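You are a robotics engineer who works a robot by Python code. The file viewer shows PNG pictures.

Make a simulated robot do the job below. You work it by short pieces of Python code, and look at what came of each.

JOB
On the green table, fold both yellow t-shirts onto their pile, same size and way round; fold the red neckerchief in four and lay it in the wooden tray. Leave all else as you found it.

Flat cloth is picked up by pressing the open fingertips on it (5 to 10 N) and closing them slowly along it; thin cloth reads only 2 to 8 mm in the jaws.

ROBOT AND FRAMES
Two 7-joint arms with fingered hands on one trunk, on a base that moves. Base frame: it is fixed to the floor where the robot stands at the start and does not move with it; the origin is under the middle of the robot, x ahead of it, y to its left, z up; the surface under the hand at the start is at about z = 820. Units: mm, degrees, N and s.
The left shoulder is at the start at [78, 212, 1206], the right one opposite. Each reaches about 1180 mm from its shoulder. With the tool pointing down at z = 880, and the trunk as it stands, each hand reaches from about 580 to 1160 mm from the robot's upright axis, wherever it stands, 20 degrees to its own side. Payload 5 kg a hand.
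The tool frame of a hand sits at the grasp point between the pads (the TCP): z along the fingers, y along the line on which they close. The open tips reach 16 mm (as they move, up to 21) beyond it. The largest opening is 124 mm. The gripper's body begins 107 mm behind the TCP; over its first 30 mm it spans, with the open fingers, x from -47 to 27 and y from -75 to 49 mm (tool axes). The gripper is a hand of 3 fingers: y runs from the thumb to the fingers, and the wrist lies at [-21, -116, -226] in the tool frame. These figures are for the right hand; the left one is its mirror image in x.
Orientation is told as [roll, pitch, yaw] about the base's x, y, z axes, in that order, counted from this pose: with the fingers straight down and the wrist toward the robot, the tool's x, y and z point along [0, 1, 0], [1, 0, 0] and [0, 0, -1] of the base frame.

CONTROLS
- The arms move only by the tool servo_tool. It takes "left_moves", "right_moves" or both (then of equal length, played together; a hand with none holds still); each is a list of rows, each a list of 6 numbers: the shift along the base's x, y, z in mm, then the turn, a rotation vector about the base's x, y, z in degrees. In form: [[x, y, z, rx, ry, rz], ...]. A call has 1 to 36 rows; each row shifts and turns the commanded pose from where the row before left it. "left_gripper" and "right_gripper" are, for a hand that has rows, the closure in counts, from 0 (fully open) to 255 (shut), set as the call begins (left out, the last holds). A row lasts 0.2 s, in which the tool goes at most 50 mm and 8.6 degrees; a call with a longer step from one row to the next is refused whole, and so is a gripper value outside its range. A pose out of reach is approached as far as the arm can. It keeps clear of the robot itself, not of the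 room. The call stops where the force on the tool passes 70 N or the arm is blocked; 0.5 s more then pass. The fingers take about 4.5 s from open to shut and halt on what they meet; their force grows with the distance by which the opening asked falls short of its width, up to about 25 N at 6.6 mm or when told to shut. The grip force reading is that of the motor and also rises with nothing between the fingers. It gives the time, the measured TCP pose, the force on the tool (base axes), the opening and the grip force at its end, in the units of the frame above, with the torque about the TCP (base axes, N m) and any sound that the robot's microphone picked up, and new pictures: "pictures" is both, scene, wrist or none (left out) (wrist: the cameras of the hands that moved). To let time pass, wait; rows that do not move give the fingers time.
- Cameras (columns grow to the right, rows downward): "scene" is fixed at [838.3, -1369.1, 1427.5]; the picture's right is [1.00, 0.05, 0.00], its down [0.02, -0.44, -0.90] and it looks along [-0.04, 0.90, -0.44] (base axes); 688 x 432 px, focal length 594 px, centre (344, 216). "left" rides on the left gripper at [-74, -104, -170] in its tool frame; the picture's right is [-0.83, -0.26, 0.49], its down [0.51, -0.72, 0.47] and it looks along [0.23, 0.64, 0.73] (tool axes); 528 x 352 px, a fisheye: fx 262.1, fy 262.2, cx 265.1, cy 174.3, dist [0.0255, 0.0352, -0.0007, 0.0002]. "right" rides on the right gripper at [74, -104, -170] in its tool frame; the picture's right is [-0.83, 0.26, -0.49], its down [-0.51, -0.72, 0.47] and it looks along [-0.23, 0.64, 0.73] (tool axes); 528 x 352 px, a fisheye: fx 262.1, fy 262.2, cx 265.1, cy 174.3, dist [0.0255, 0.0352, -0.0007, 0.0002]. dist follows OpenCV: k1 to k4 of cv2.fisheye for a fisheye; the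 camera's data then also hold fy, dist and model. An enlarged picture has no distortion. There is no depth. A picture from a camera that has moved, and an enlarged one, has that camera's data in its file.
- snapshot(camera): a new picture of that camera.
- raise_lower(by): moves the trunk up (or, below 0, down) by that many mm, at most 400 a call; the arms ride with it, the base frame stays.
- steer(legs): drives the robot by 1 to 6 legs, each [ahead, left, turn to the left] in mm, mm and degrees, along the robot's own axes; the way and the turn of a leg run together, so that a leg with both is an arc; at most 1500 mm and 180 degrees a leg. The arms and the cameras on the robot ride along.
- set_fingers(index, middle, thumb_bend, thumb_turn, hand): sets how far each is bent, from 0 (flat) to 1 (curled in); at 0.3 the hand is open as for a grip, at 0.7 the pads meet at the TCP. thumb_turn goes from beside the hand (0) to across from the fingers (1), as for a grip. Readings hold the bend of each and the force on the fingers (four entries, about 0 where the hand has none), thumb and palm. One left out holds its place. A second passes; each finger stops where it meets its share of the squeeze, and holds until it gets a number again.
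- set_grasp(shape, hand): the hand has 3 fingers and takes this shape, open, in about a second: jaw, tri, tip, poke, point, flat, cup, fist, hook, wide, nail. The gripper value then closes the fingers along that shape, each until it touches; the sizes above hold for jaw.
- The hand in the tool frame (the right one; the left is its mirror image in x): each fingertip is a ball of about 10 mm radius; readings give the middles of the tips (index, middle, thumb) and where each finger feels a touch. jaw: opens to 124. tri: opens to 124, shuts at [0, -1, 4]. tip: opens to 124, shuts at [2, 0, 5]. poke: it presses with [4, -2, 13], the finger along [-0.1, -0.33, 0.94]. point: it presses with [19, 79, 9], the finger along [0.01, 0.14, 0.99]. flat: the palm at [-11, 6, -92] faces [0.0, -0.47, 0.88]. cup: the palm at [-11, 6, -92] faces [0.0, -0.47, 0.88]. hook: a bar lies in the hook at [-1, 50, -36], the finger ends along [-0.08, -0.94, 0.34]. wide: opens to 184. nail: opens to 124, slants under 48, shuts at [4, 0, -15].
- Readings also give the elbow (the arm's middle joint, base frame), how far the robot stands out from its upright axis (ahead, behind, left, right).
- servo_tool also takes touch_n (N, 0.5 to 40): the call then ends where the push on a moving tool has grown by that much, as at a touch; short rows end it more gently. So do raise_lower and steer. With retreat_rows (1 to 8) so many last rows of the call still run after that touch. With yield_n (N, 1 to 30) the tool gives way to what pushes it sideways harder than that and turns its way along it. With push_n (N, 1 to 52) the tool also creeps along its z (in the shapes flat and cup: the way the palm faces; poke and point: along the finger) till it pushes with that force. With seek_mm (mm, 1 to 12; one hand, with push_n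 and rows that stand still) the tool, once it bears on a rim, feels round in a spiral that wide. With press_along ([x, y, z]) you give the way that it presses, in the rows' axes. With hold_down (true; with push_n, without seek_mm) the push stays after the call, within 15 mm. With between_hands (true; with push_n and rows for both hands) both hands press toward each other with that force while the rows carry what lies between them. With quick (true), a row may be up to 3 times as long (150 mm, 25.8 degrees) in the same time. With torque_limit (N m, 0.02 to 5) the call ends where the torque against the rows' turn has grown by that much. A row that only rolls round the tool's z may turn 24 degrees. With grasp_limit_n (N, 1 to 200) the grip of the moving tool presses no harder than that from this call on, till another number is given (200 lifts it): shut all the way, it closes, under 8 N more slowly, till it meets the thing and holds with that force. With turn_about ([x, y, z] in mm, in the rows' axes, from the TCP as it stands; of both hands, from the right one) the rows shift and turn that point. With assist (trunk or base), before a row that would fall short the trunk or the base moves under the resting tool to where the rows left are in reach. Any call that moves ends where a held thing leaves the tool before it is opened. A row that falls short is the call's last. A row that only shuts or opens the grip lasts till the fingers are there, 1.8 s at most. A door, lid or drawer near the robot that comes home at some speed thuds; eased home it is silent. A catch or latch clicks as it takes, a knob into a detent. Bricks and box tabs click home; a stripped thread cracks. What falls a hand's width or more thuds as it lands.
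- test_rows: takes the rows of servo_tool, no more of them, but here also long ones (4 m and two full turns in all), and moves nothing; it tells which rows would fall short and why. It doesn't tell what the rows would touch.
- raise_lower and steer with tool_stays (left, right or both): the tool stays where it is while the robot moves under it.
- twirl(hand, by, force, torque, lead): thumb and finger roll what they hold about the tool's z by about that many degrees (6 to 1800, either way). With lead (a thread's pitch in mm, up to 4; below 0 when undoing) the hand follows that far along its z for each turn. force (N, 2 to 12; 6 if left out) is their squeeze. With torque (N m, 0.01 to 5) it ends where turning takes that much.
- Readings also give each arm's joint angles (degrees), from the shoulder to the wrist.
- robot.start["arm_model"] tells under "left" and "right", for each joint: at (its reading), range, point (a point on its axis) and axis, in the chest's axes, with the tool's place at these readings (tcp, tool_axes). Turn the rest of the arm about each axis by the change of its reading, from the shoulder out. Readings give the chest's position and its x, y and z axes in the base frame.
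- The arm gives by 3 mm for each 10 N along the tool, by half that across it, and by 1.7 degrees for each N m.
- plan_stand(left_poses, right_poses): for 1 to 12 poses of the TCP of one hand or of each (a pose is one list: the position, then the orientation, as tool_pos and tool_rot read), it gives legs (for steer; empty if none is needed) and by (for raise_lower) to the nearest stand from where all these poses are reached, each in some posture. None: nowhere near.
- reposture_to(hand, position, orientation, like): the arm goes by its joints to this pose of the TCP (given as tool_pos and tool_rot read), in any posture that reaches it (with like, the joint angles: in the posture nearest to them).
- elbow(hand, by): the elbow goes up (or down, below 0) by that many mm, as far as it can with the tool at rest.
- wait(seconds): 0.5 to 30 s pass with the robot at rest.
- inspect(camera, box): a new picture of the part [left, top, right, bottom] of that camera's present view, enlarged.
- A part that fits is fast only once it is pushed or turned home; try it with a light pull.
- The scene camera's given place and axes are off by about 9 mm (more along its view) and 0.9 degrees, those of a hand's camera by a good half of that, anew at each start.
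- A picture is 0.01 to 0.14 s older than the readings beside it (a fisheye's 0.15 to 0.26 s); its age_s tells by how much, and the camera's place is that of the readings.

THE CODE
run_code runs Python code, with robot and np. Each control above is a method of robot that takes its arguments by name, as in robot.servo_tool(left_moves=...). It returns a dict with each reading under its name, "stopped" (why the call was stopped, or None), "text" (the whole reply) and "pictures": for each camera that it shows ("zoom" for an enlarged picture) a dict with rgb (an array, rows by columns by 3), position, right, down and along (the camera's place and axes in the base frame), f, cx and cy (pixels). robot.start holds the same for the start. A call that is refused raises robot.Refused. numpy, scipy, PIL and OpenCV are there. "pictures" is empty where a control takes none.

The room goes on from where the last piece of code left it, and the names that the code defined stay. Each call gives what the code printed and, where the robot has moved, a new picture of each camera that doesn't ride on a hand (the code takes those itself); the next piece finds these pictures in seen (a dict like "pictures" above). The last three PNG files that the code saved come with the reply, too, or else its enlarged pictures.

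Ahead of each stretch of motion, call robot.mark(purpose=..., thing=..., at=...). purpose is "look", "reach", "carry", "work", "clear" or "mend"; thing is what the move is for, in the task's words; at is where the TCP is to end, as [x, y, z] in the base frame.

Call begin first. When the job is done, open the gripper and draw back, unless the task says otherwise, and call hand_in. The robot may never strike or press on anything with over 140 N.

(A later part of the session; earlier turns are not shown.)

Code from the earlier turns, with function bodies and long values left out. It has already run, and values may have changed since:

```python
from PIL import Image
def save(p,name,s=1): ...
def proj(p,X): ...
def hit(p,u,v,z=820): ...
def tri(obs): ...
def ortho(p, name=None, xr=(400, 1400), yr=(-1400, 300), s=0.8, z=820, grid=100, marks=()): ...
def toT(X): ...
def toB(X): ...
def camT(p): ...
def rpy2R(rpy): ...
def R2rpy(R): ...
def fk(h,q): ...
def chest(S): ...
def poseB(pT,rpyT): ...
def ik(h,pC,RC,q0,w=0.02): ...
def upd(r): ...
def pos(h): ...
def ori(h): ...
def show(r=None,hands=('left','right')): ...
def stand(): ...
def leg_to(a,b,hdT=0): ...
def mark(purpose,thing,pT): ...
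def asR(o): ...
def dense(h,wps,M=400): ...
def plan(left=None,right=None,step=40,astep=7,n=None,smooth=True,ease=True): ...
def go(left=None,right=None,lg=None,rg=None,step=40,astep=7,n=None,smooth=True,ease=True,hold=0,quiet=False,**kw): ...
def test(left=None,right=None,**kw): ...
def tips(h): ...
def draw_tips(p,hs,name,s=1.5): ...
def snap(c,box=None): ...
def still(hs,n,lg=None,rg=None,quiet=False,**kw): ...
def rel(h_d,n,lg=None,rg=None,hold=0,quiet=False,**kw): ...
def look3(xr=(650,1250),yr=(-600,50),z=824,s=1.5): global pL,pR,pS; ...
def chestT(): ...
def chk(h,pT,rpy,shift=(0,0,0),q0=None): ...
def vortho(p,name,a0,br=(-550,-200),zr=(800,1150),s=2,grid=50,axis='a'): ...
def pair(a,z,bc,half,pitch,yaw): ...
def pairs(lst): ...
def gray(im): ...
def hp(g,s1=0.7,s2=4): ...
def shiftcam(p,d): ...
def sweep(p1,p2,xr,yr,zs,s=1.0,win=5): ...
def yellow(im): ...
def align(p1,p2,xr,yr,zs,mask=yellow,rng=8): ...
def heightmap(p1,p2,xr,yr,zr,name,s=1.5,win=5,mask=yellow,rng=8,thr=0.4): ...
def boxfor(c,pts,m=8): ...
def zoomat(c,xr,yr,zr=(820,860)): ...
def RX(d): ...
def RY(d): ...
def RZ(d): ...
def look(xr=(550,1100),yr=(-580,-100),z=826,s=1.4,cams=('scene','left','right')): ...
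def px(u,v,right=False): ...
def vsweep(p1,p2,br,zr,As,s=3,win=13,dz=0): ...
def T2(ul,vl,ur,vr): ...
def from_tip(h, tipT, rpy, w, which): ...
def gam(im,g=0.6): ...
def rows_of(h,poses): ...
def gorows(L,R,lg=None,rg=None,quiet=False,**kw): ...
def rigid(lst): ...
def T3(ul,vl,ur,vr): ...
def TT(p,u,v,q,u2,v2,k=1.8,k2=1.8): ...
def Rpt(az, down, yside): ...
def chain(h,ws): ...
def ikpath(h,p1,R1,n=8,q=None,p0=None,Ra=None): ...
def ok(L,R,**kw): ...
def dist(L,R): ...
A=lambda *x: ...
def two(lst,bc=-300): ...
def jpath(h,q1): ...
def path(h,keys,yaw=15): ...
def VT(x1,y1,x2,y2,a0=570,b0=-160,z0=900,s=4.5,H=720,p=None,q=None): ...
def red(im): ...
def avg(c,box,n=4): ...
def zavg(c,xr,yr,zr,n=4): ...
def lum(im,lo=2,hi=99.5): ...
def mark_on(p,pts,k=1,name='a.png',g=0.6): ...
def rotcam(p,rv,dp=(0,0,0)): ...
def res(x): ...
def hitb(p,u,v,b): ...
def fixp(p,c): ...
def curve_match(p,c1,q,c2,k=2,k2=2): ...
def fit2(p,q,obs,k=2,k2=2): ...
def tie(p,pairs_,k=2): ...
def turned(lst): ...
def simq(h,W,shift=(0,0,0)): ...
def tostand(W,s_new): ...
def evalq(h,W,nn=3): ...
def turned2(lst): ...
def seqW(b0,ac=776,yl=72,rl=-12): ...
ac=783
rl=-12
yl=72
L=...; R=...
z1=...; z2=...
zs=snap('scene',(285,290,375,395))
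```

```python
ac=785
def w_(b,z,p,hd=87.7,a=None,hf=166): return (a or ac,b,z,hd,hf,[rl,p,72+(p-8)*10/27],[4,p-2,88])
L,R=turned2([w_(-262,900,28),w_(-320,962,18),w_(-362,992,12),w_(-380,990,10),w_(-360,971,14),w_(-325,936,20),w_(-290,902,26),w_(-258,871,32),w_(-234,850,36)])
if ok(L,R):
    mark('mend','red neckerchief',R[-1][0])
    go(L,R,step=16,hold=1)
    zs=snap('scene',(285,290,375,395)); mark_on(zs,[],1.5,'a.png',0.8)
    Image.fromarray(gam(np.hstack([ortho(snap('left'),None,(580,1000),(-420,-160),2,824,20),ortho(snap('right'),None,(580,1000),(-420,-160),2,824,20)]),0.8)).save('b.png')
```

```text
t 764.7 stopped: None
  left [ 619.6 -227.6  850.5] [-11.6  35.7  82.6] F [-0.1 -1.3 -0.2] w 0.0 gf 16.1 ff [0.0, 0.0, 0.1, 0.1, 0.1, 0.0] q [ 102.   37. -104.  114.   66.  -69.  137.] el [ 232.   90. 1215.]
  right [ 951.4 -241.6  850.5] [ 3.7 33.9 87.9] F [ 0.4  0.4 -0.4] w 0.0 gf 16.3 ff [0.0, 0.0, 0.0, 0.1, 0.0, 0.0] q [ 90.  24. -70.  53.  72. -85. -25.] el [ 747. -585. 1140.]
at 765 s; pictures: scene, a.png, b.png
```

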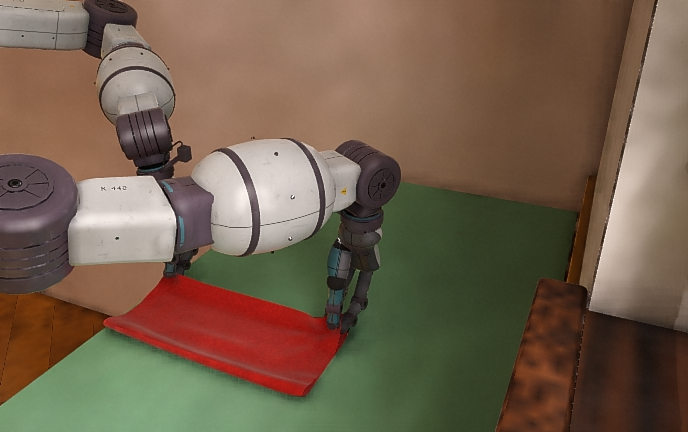

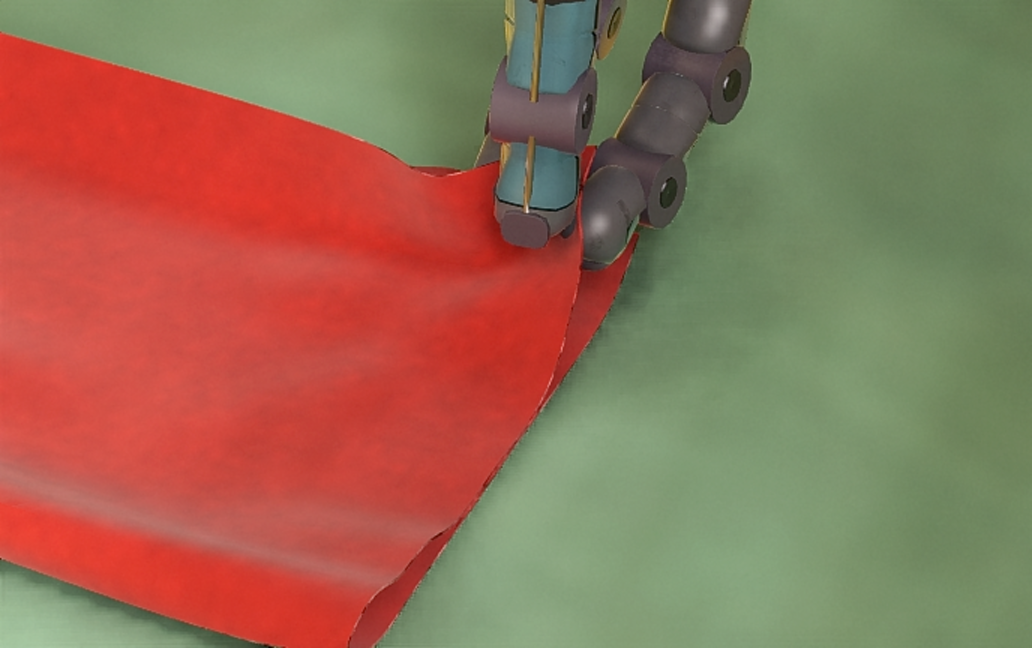

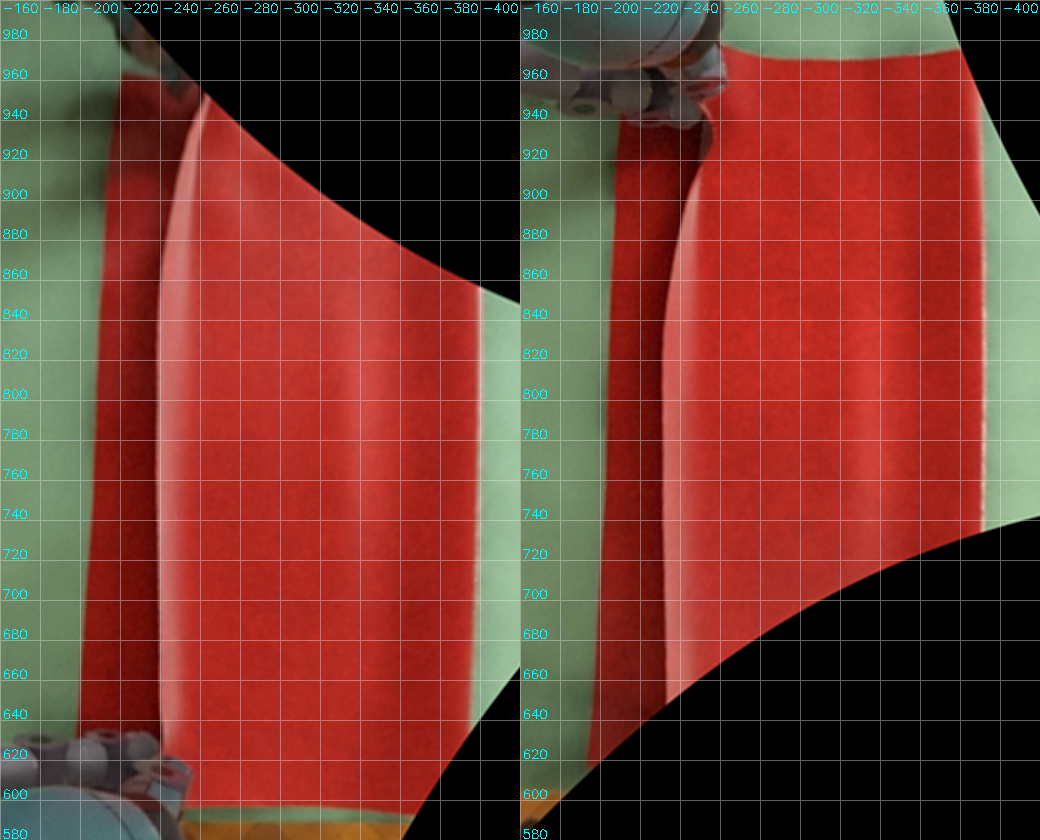

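```python
print(np.round(tips('left')),np.round(tips('right')))
L,R=turned2([w_(-223,846,37)])
L1,R1=turned2([w_(-214,849,37)])
L2,R2=turned2([w_(-185,851,36),w_(-172,885,30),w_(-200,950,18)])
if ok(L+L1+L2,R+R1+R2):
    mark('work','red neckerchief',R[-1][0])
    go(L,R,n=3,quiet=True)
    mark('clear','red neckerchief',R2[-1][0])
    go(L1,R1,lg=208,rg=208,n=5,quiet=True)
    go(L2,R2,step=15)
    ps=zoomat('scene',(570,980),(-440,-140),(820,860)); mark_on(ps,[],2,'a.png',0.8)
    Image.fromarray(gam(np.hstack([ortho(snap('left'),None,(580,1000),(-420,-160),2,824,20),ortho(snap('right'),None,(580,1000),(-420,-160),2,824,20),ortho(ps,None,(580,1000),(-420,-160),2,824,20)]),0.8)).save('b.png')
```

```text
[[ 629. -227.  845.]
 [ 606. -230.  844.]
 [ 619. -238.  853.]] [[ 941. -242.  847.]
 [ 969. -244.  843.]
 [ 953. -250.  853.]]
t 770.2 stopped: None
  left [ 618.4 -193.   949. ] [-12.   17.9  75.7] F [-0.2 -0.9 -0.4] w 22.3 gf 0.1 ff [0.1, 0.0, 0.0, 0.1, 0.0, 0.0] q [ 113.   37. -105.  122.   61.  -82.  136.] el [ 243.   93. 1290.]
  right [ 950.5 -207.1  950. ] [ 4.2 16.  88. ] F [-0.1  0.1 -0.3] w 23.2 gf 0.0 ff [0.0, 0.0, 0.0, 0.0, 0.1, 0.0] q [ 90.  30. -61.  65.  77. -80. -23.] el [ 762. -638. 1153.]
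at 770 s; pictures: scene, a.png, b.png
```

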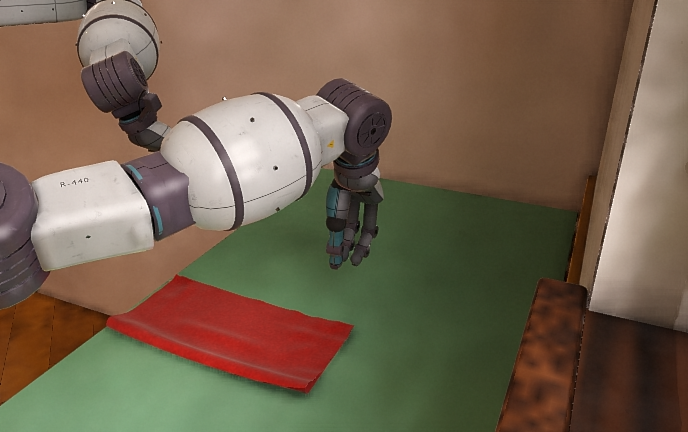

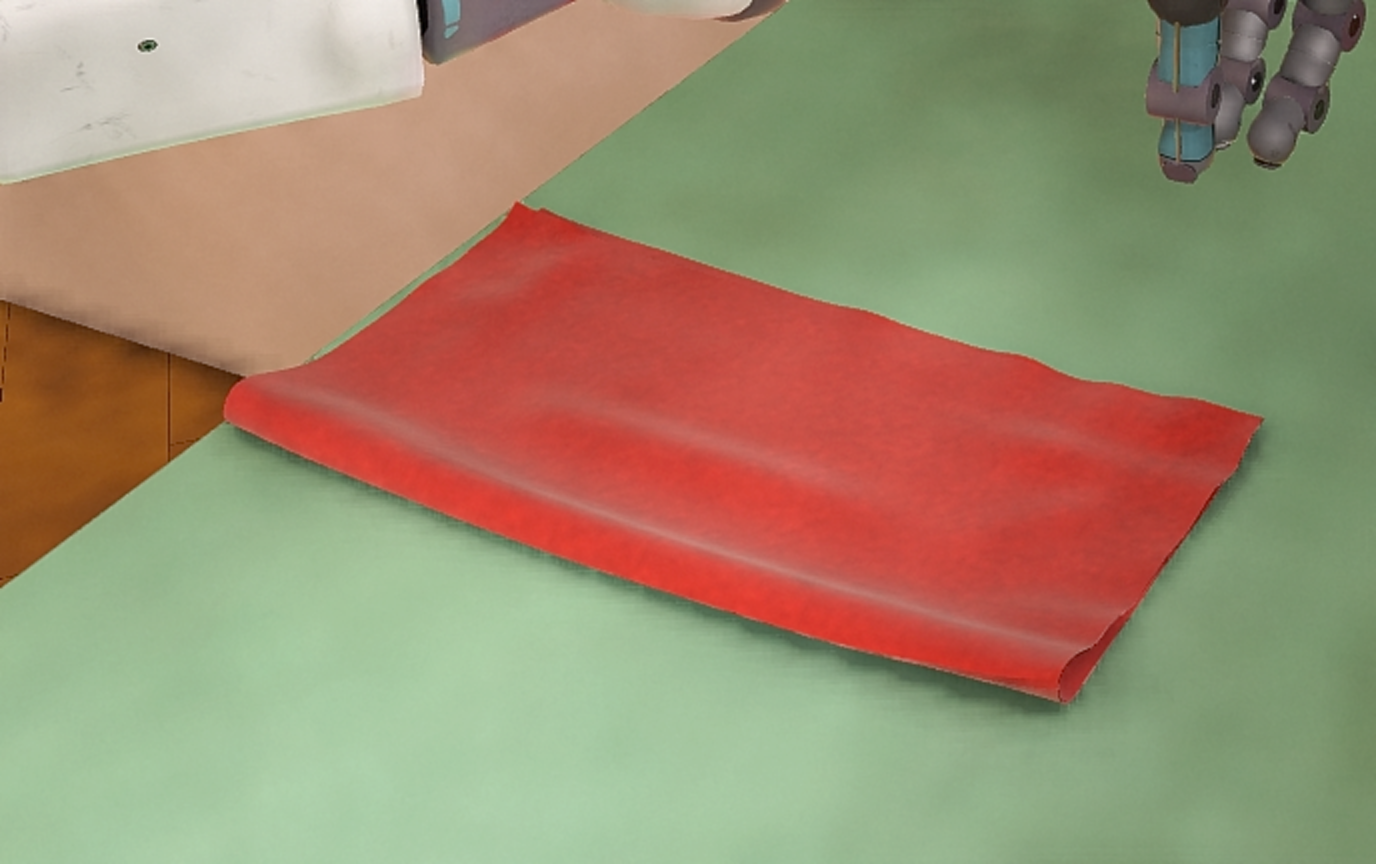

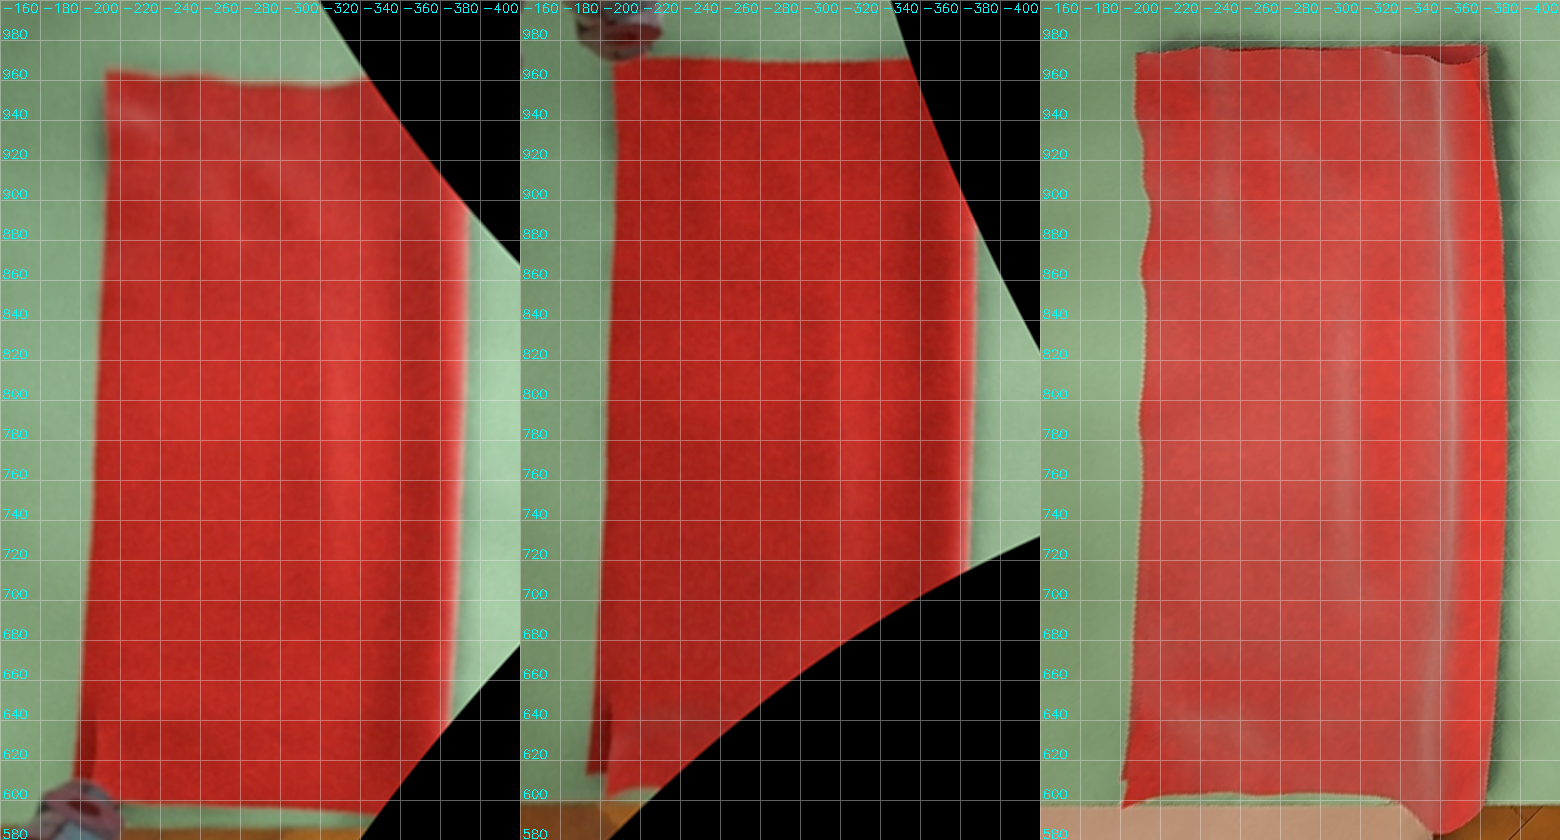

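```python
PLf=from_tip('left',(655,-230,850),[0,-45,-14],70,'f'); PRf=from_tip('right',(655,-350,855),[0,-45,14],70,'f')
print(np.round(PLf),np.round(PRf))
mark('reach','red neckerchief',PRf[:3])
r=upd(robot.steer(legs=[leg_to(45,-380,0)])); show(); print(stand())
L=[[625,-250,925,-4,-15,5],[610,-222,880,0,-38,-12],PLf]; R=[[740,-460,935,2,-15,32],[620,-372,885,0,-38,16],PRf]
print(ok(L,R))
```

```text
[ 620. -225.  821.    0.  -45.  -14.] [ 620. -355.  826.    0.  -45.   14.]
t 772.8 stopped: None
  left [ 648.7 -363.   949.4] [-12.   17.9  40.2] F [-0.5 -0.7 -0.4] w 22.3 gf 0.1 ff [0.1, 0.0, 0.0, 0.0, 0.1, 0.0] q [ 113.   37. -105.  122.   61.  -82.  136.] el [ 509.   88. 1291.]
  right [ 910.9 -567.2  950.3] [ 4.3 16.  52.5] F [ 0.2  0.1 -0.3] w 23.2 gf 0.0 ff [0.0, 0.1, 0.0, 0.0, 0.0, 0.0] q [ 90.  30. -61.  65.  77. -80. -23.] el [ 507. -808. 1154.]
[ 4.66783275e+01 -3.84081311e+02  1.00000000e-01]
True
at 773 s; pictures: scene
```

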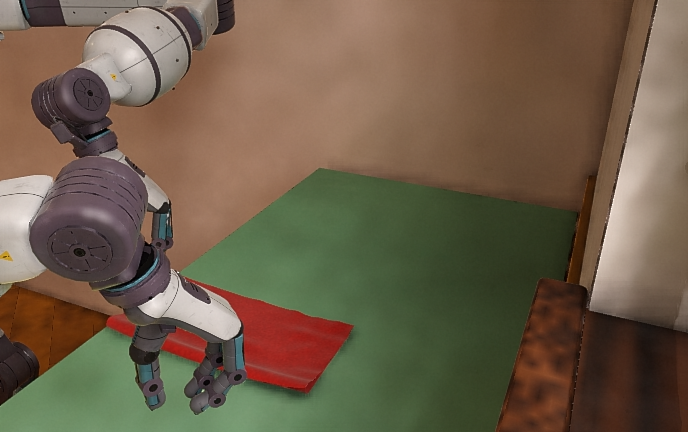

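```python
fp=lambda h,a,b,z,p,w=101: from_tip(h,(a,b,z),[0,p,-14 if h=='left' else 14],w,'f')
L=[[615,-265,935,-4,-12,8],fp('left',640,-230,915,-36),fp('left',648,-230,846,-42)]; R=[[740,-470,945,2,-14,32],fp('right',645,-360,918,-36),fp('right',648,-350,852,-42)]
print(np.round(L[-1]),np.round(R[-1]))
rows=plan(L,R,n=22)
if ok(L,R):
    go(L,R,lg=48,rg=48,n=22)
    print(np.round(tips('left')),np.round(tips('right')))
    ps=zoomat('scene',(540,760),(-400,-180),(760,880)); mark_on(ps,[],1.6,'a.png',0.8)
    z1=snap('left'); z2=snap('right'); Image.fromarray(gam(np.hstack([z1['rgb'],z2['rgb']]),0.7)).resize((1900,633),Image.BICUBIC).save('b.png')
```

```text
[ 601. -222.  809.    0.  -42.  -14.] [ 601. -358.  815.    0.  -42.   14.]
t 777.5 stopped: None
  left [ 600.8 -221.1  809.4] [ -0.1 -42.1 -13.9] F [-1.  -0.2 -0.6] w 102.8 gf 0.0 ff [0.1, 0.1, 0.1, 0.1, 0.0, 0.1] q [  85.   58. -124.  126.  -50.  -71.  119.] el [ 345.  220. 1151.]
  right [ 599.8 -356.9  815.2] [ -0.2 -42.1  14. ] F [ 0.2 -0.   0.4] w 102.1 gf 0.0 ff [0.0, 0.0, 0.1, 0.0, 0.0, 0.0] q [ 28.  33. -57. 123. -48. -53.  72.] el [ 166. -825.  879.]
[[ 644. -241.  846.]
 [ 650. -218.  846.]
 [ 560. -211.  766.]] [[ 644. -338.  852.]
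 [ 650. -361.  852.]
 [ 558. -369.  770.]]
at 778 s; pictures: scene, a.png, b.png
```

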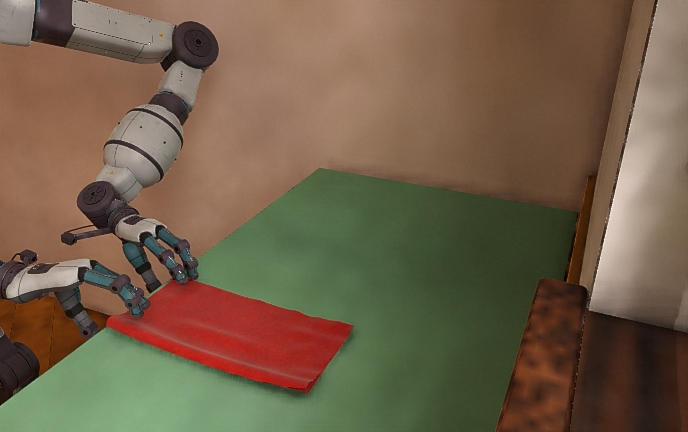

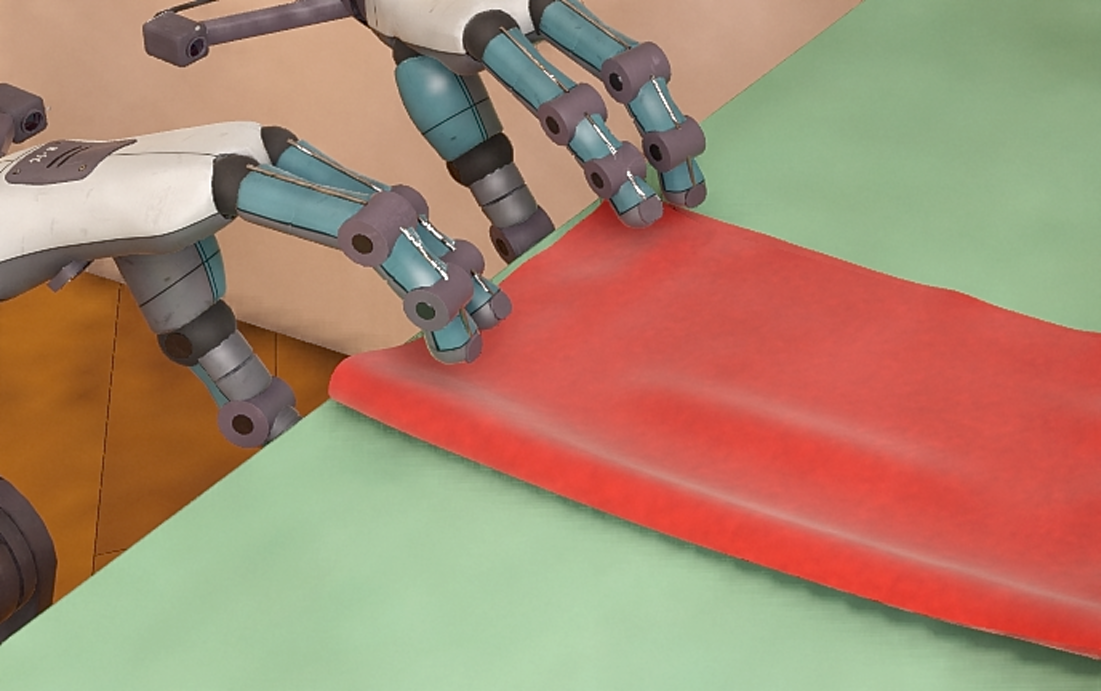

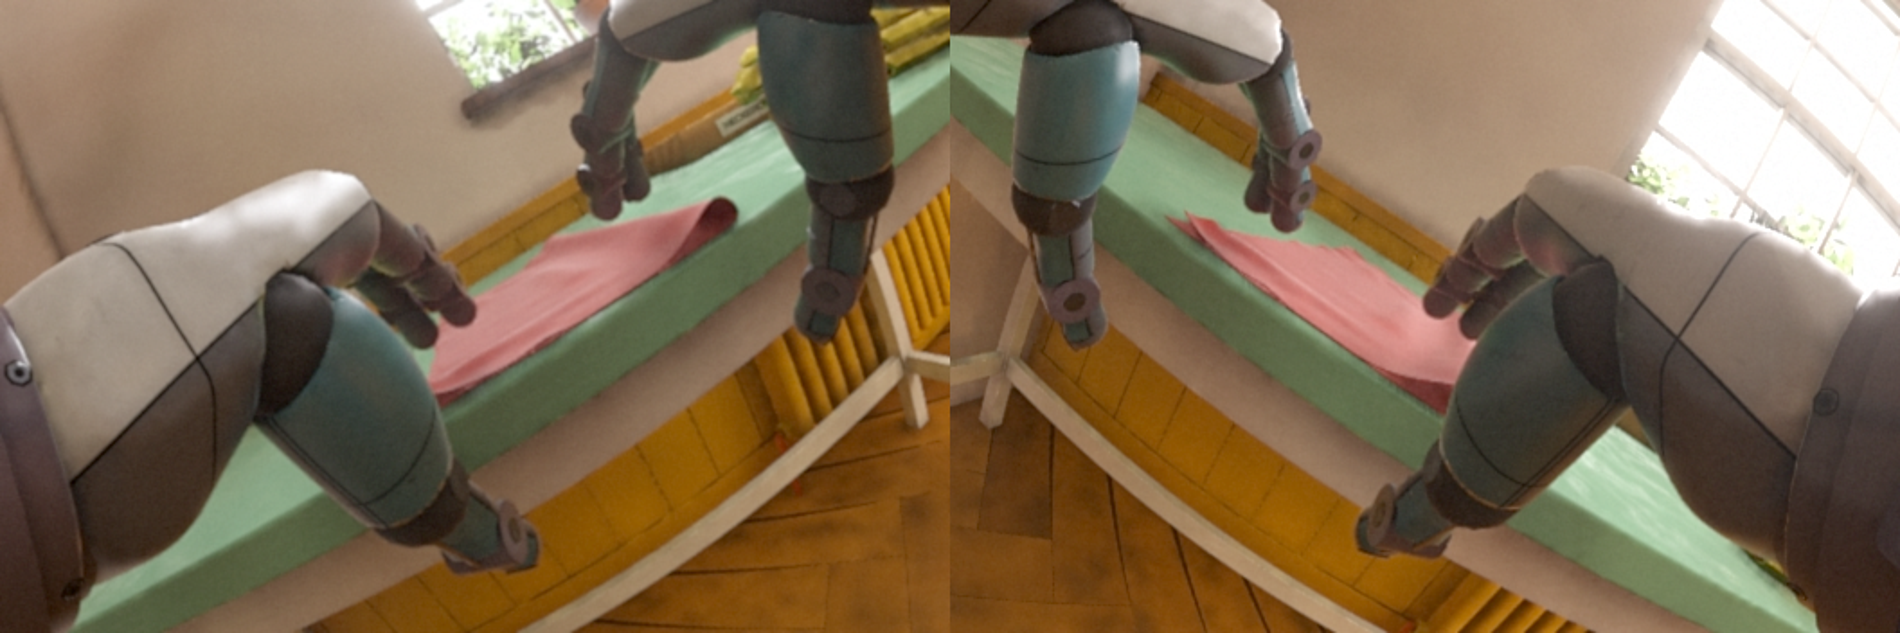

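```python
mark('work','red neckerchief',[565,-357,797])
rel({'left':[0,0,-10],'right':[0,0,-16]},3,quiet=True)
a={h+'_moves':[[0]*6]*4+[list(map(float,toB(np.array([-4.,0,0]))))+[0,0,0]]*5 for h in ('left','right')}
r=upd(robot.servo_tool(**a,push_n=3,press_along=[0,0,-1])); show()
print(np.round(tips('left')),np.round(tips('right')))
ps=zoomat('scene',(540,980),(-400,-180),(800,860)); mark_on(ps,[],2,'a.png',0.8)
z1=zoomat('left',(560,640),(-400,-190),(800,850)); z2=zoomat('right',(560,640),(-400,-190),(800,850)); Image.fromarray(gam(np.hstack([z1['rgb'],z2['rgb']]),0.7)).resize((1900,950),Image.BICUBIC).save('b.png')
```

```text
t 781.0 stopped: None
  left [ 580.1 -221.3  789.5] [ -0.1 -42.1 -13.9] F [-0.2 -0.5  1.6] w 103.7 gf 0.1 ff [0.0, 0.0, 0.0, 0.0, 0.0, 0.1] q [  82.   57. -124.  126.  -53.  -73.  120.] el [ 339.  218. 1135.]
  right [ 579.9 -357.6  790.7] [ -0.2 -42.   14. ] F [0.5 0.1 0.5] w 102.1 gf 0.1 ff [0.0, 0.0, 0.0, 0.0, 0.0, 0.0] q [ 25.  32. -57. 122. -52. -51.  74.] el [ 142. -823.  876.]
[[ 625. -241.  827.]
 [ 632. -218.  827.]
 [ 539. -211.  746.]] [[ 624. -339.  827.]
 [ 630. -362.  827.]
 [ 538. -369.  746.]]
at 785 s; pictures: scene, a.png, b.png
```

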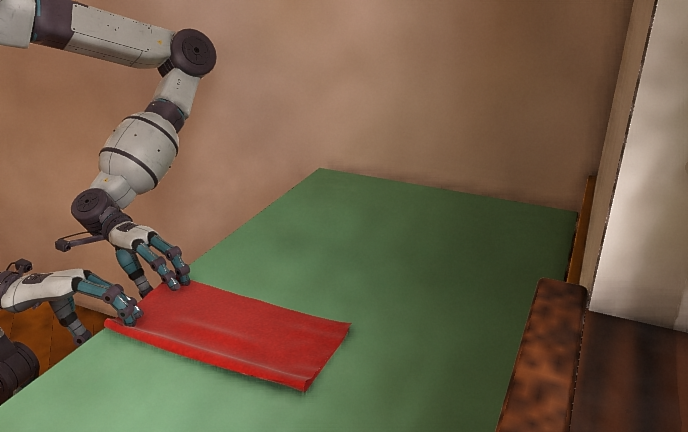

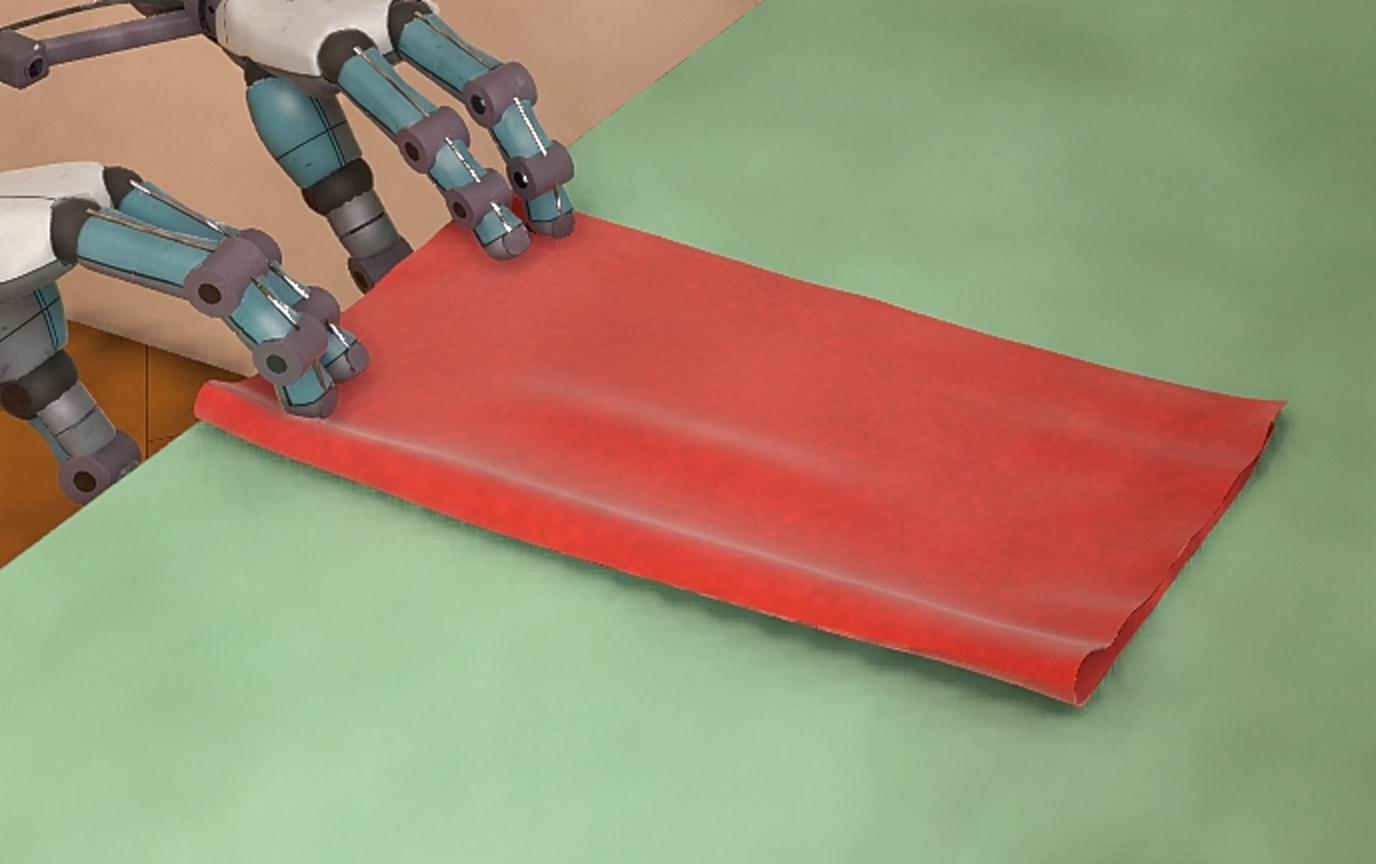

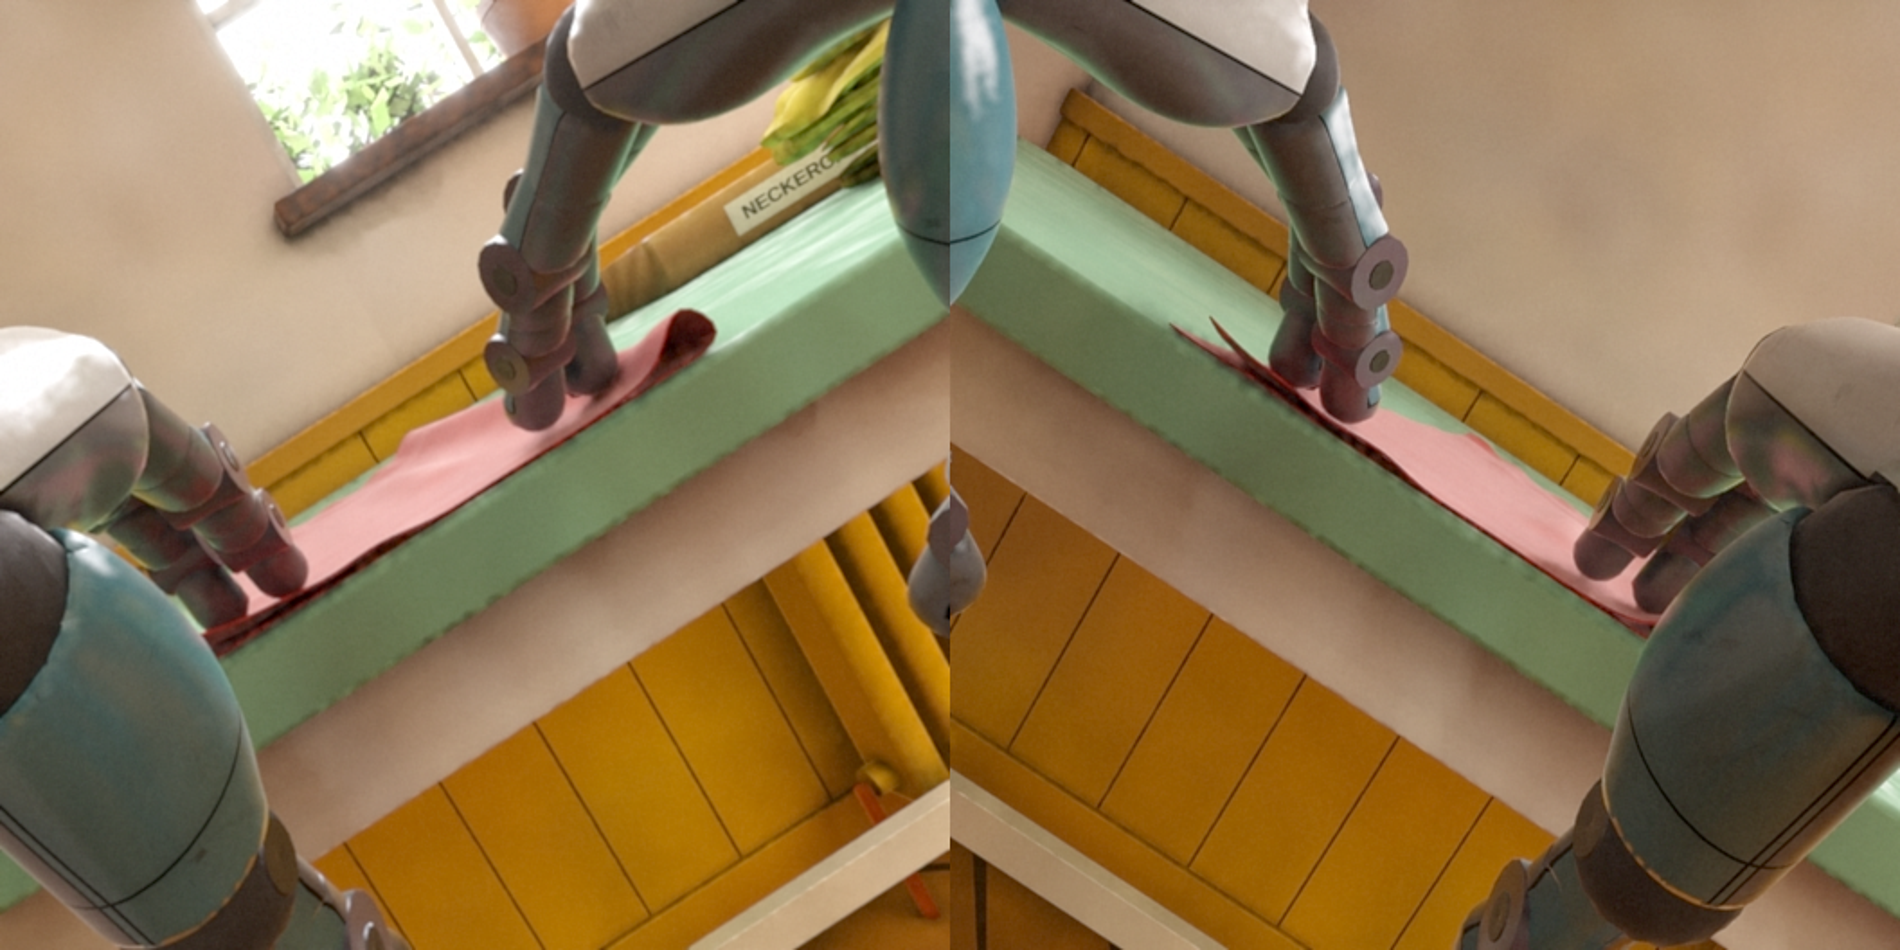

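```python
mark('work','red neckerchief',[549,-357,790])
a={h+'_moves':[[0]*6]*1+[list(map(float,toB(np.array([-31/7,0,0]))))+[0,0,0]]*7 for h in ('left','right')}
r=upd(robot.servo_tool(**a,push_n=3,press_along=[0,0,-1])); show()
print(np.round(tips('left')),np.round(tips('right')))
ps=zoomat('scene',(540,980),(-400,-180),(800,860)); mark_on(ps,[],2,'a.png',0.8)
zl=zoomat('left',(550,600),(-400,-190),(790,850)); zr=zoomat('right',(550,600),(-400,-190),(790,850))
im1=vortho(zl,None,570,(-420,-160),(770,870),3,20); im2=vortho(zr,None,570,(-420,-160),(770,870),3,20)
Image.fromarray(gam(np.vstack([im1,im2]),0.7)).resize((1560,1200),Image.BICUBIC).save('b.png')
```

```text
t 787.6 stopped: None
  left [ 549.8 -221.2  790. ] [ -0.2 -42.4 -13.8] F [ 0.4 -0.7  4.5] w 103.7 gf 0.1 ff [0.0, 0.0, 0.0, 0.0, 0.0, 0.0] q [  79.   58. -124.  128.  -56.  -75.  119.] el [ 325.  223. 1128.]
  right [ 548.9 -357.1  788.5] [ -0.1 -42.4  13.9] F [1.6 0.3 4.5] w 103.3 gf 0.0 ff [0.0, 0.0, 0.0, 0.0, 0.0, 0.0] q [ 21.  33. -58. 124. -56. -52.  75.] el [ 116. -826.  876.]
[[ 594. -242.  827.]
 [ 600. -218.  827.]
 [ 509. -211.  746.]] [[ 593. -337.  825.]
 [ 599. -361.  826.]
 [ 507. -369.  744.]]
at 792 s; pictures: scene, a.png, b.png
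```

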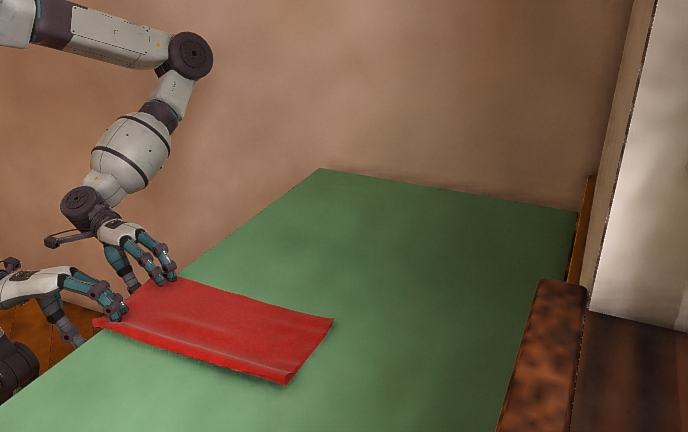

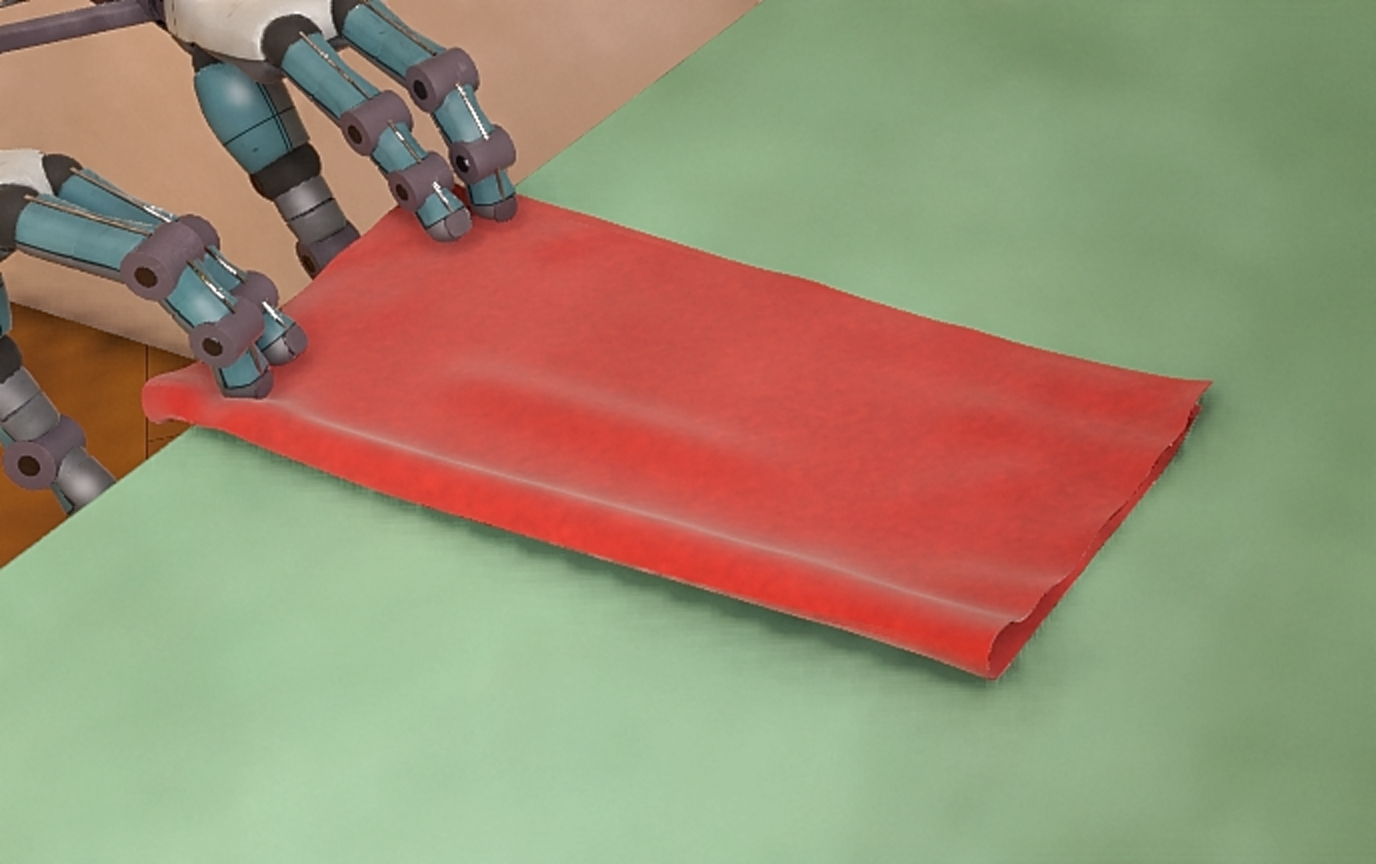

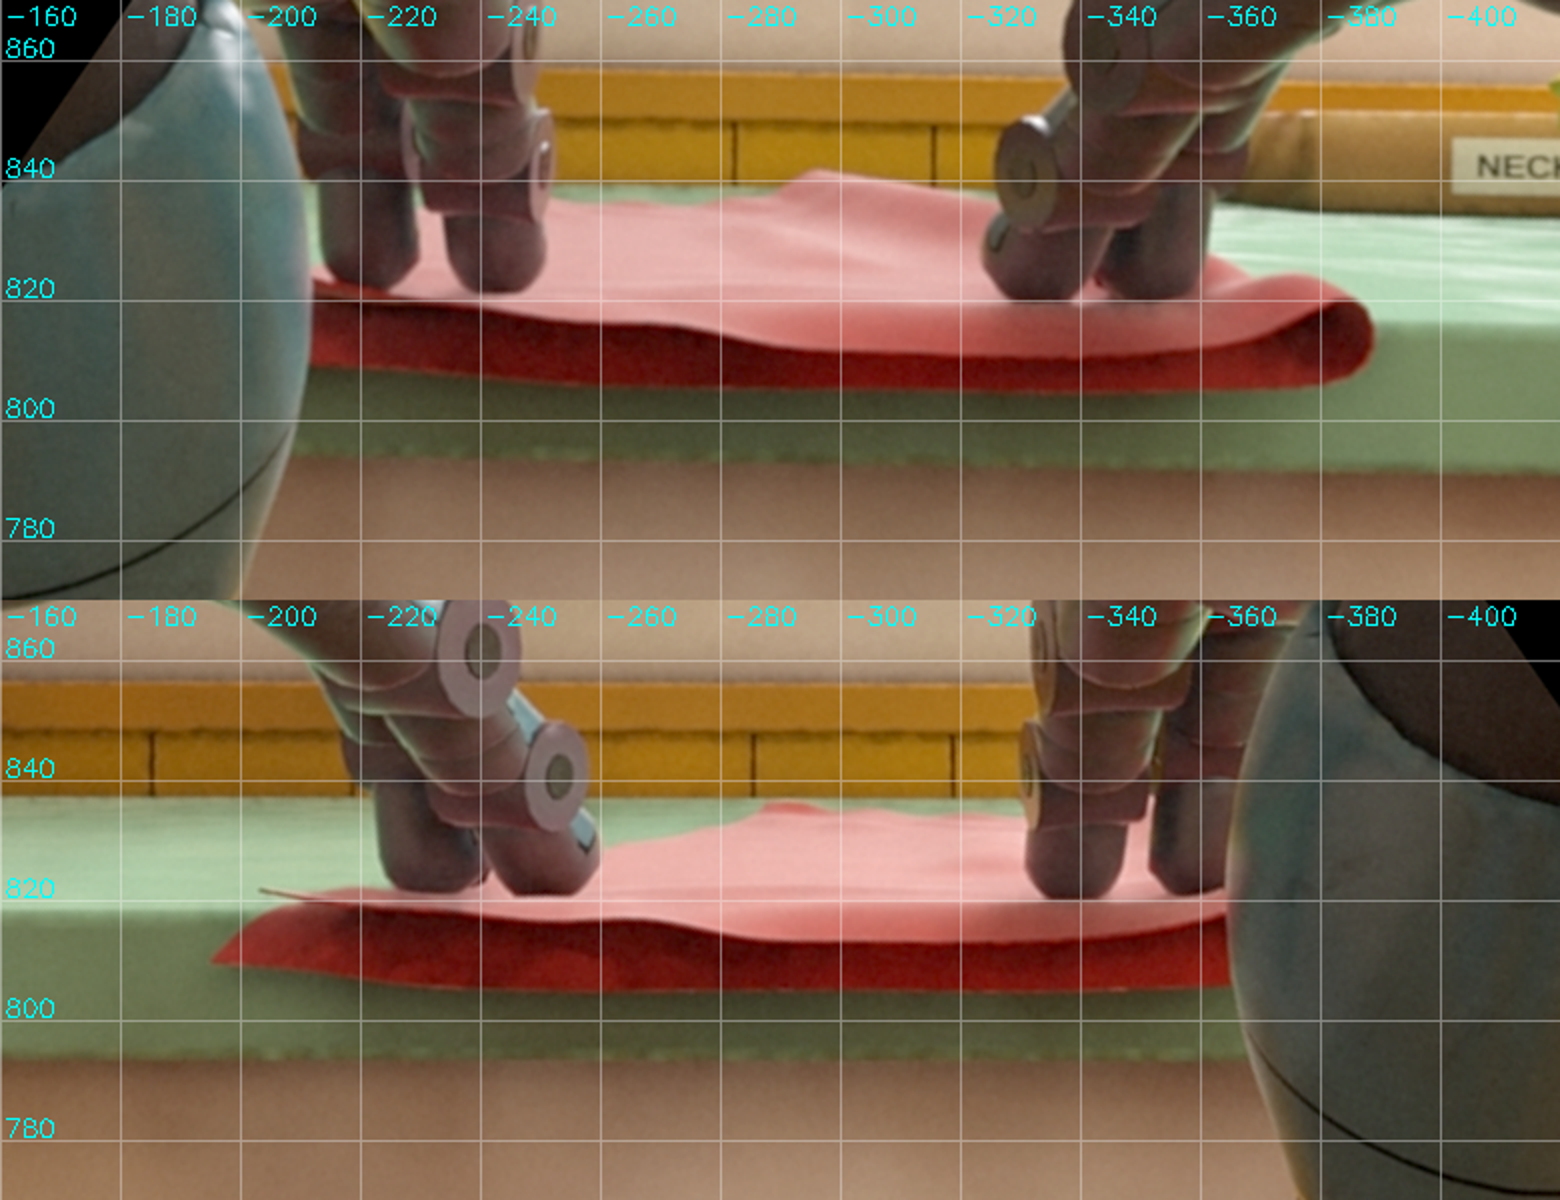

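```python
def fpath(h,keys,n,yaw=14):
    K=np.array(keys,float); out=[]
    for x_ in np.arange(1,n+1)/n:
        a,b,z,pi,w=[np.interp(x_,K[:,0],K[:,i]) for i in range(1,6)]
        out.append(from_tip(h,(a,b,z),[0,pi,-yaw if h=='left' else yaw],w,'f'))
    return out
mark('reach','red neckerchief',[580,-357,820])
rel({'left':[-5,0,0],'right':[-5,0,0]},2,quiet=True)
PL=fpath('left',[(0,592,-230,827,-42,103),(0.15,592,-229,835,-45,95),(0.6,593,-226,838,-57,60),(1,595,-224,837,-60,31)],14)
PR=fpath('right',[(0,591,-349,826,-42,103),(0.15,592,-350,834,-45,95),(0.6,593,-353,838,-57,60),(1,595,-355,837,-60,31)],14)
tt=robot.test_rows(left_moves=rows_of('left',PL),right_moves=rows_of('right',PR))['text']; print(tt[:200].split('\n')[0])
if 'every row is in reach' in tt:
    gorows(PL,PR,lg=188,rg=188)
    print(np.round(tips('left')),np.round(tips('right')))
    ps=zoomat('scene',(540,680),(-400,-180),(770,860)); mark_on(ps,[],1.6,'a.png',0.8)
    zl=zoomat('left',(550,600),(-400,-190),(770,850)); zr=zoomat('right',(550,600),(-400,-190),(770,850))
    im1=vortho(zl,None,570,(-420,-160),(770,870),3,20); im2=vortho(zr,None,570,(-420,-160),(770,870),3,20)
    Image.fromarray(gam(np.vstack([im1,im2]),0.7)).resize((1300,1000),Image.BICUBIC).save('b.png')
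```

```text
every row is in reach
t 797.3 stopped: None
  left [ 577.  -222.9  816.1] [  0.1 -59.3 -14.2] F [-1.2 -0.3 -1.1] w 27.4 gf 2.1 ff [0.0, 0.1, 0.0, 0.0, 0.0, 0.0] q [  75.   56. -122.  121.  -72.  -83.  125.] el [ 329.  210. 1104.]
  right [ 578.3 -355.1  815.4] [  0.  -59.9  14.1] F [ 0.3 -0.1  0.7] w 27.5 gf 0.9 ff [0.1, 0.0, 0.0, 0.0, 0.0, 0.0] q [ 21.  32. -57. 117. -84. -47.  98.] el [ 115. -817.  871.]
[[ 587. -235.  831.]
 [ 598. -213.  838.]
 [ 570. -221.  797.]] [[ 590. -344.  829.]
 [ 600. -367.  839.]
 [ 571. -358.  796.]]
at 798 s; pictures: scene, a.png, b.png
```

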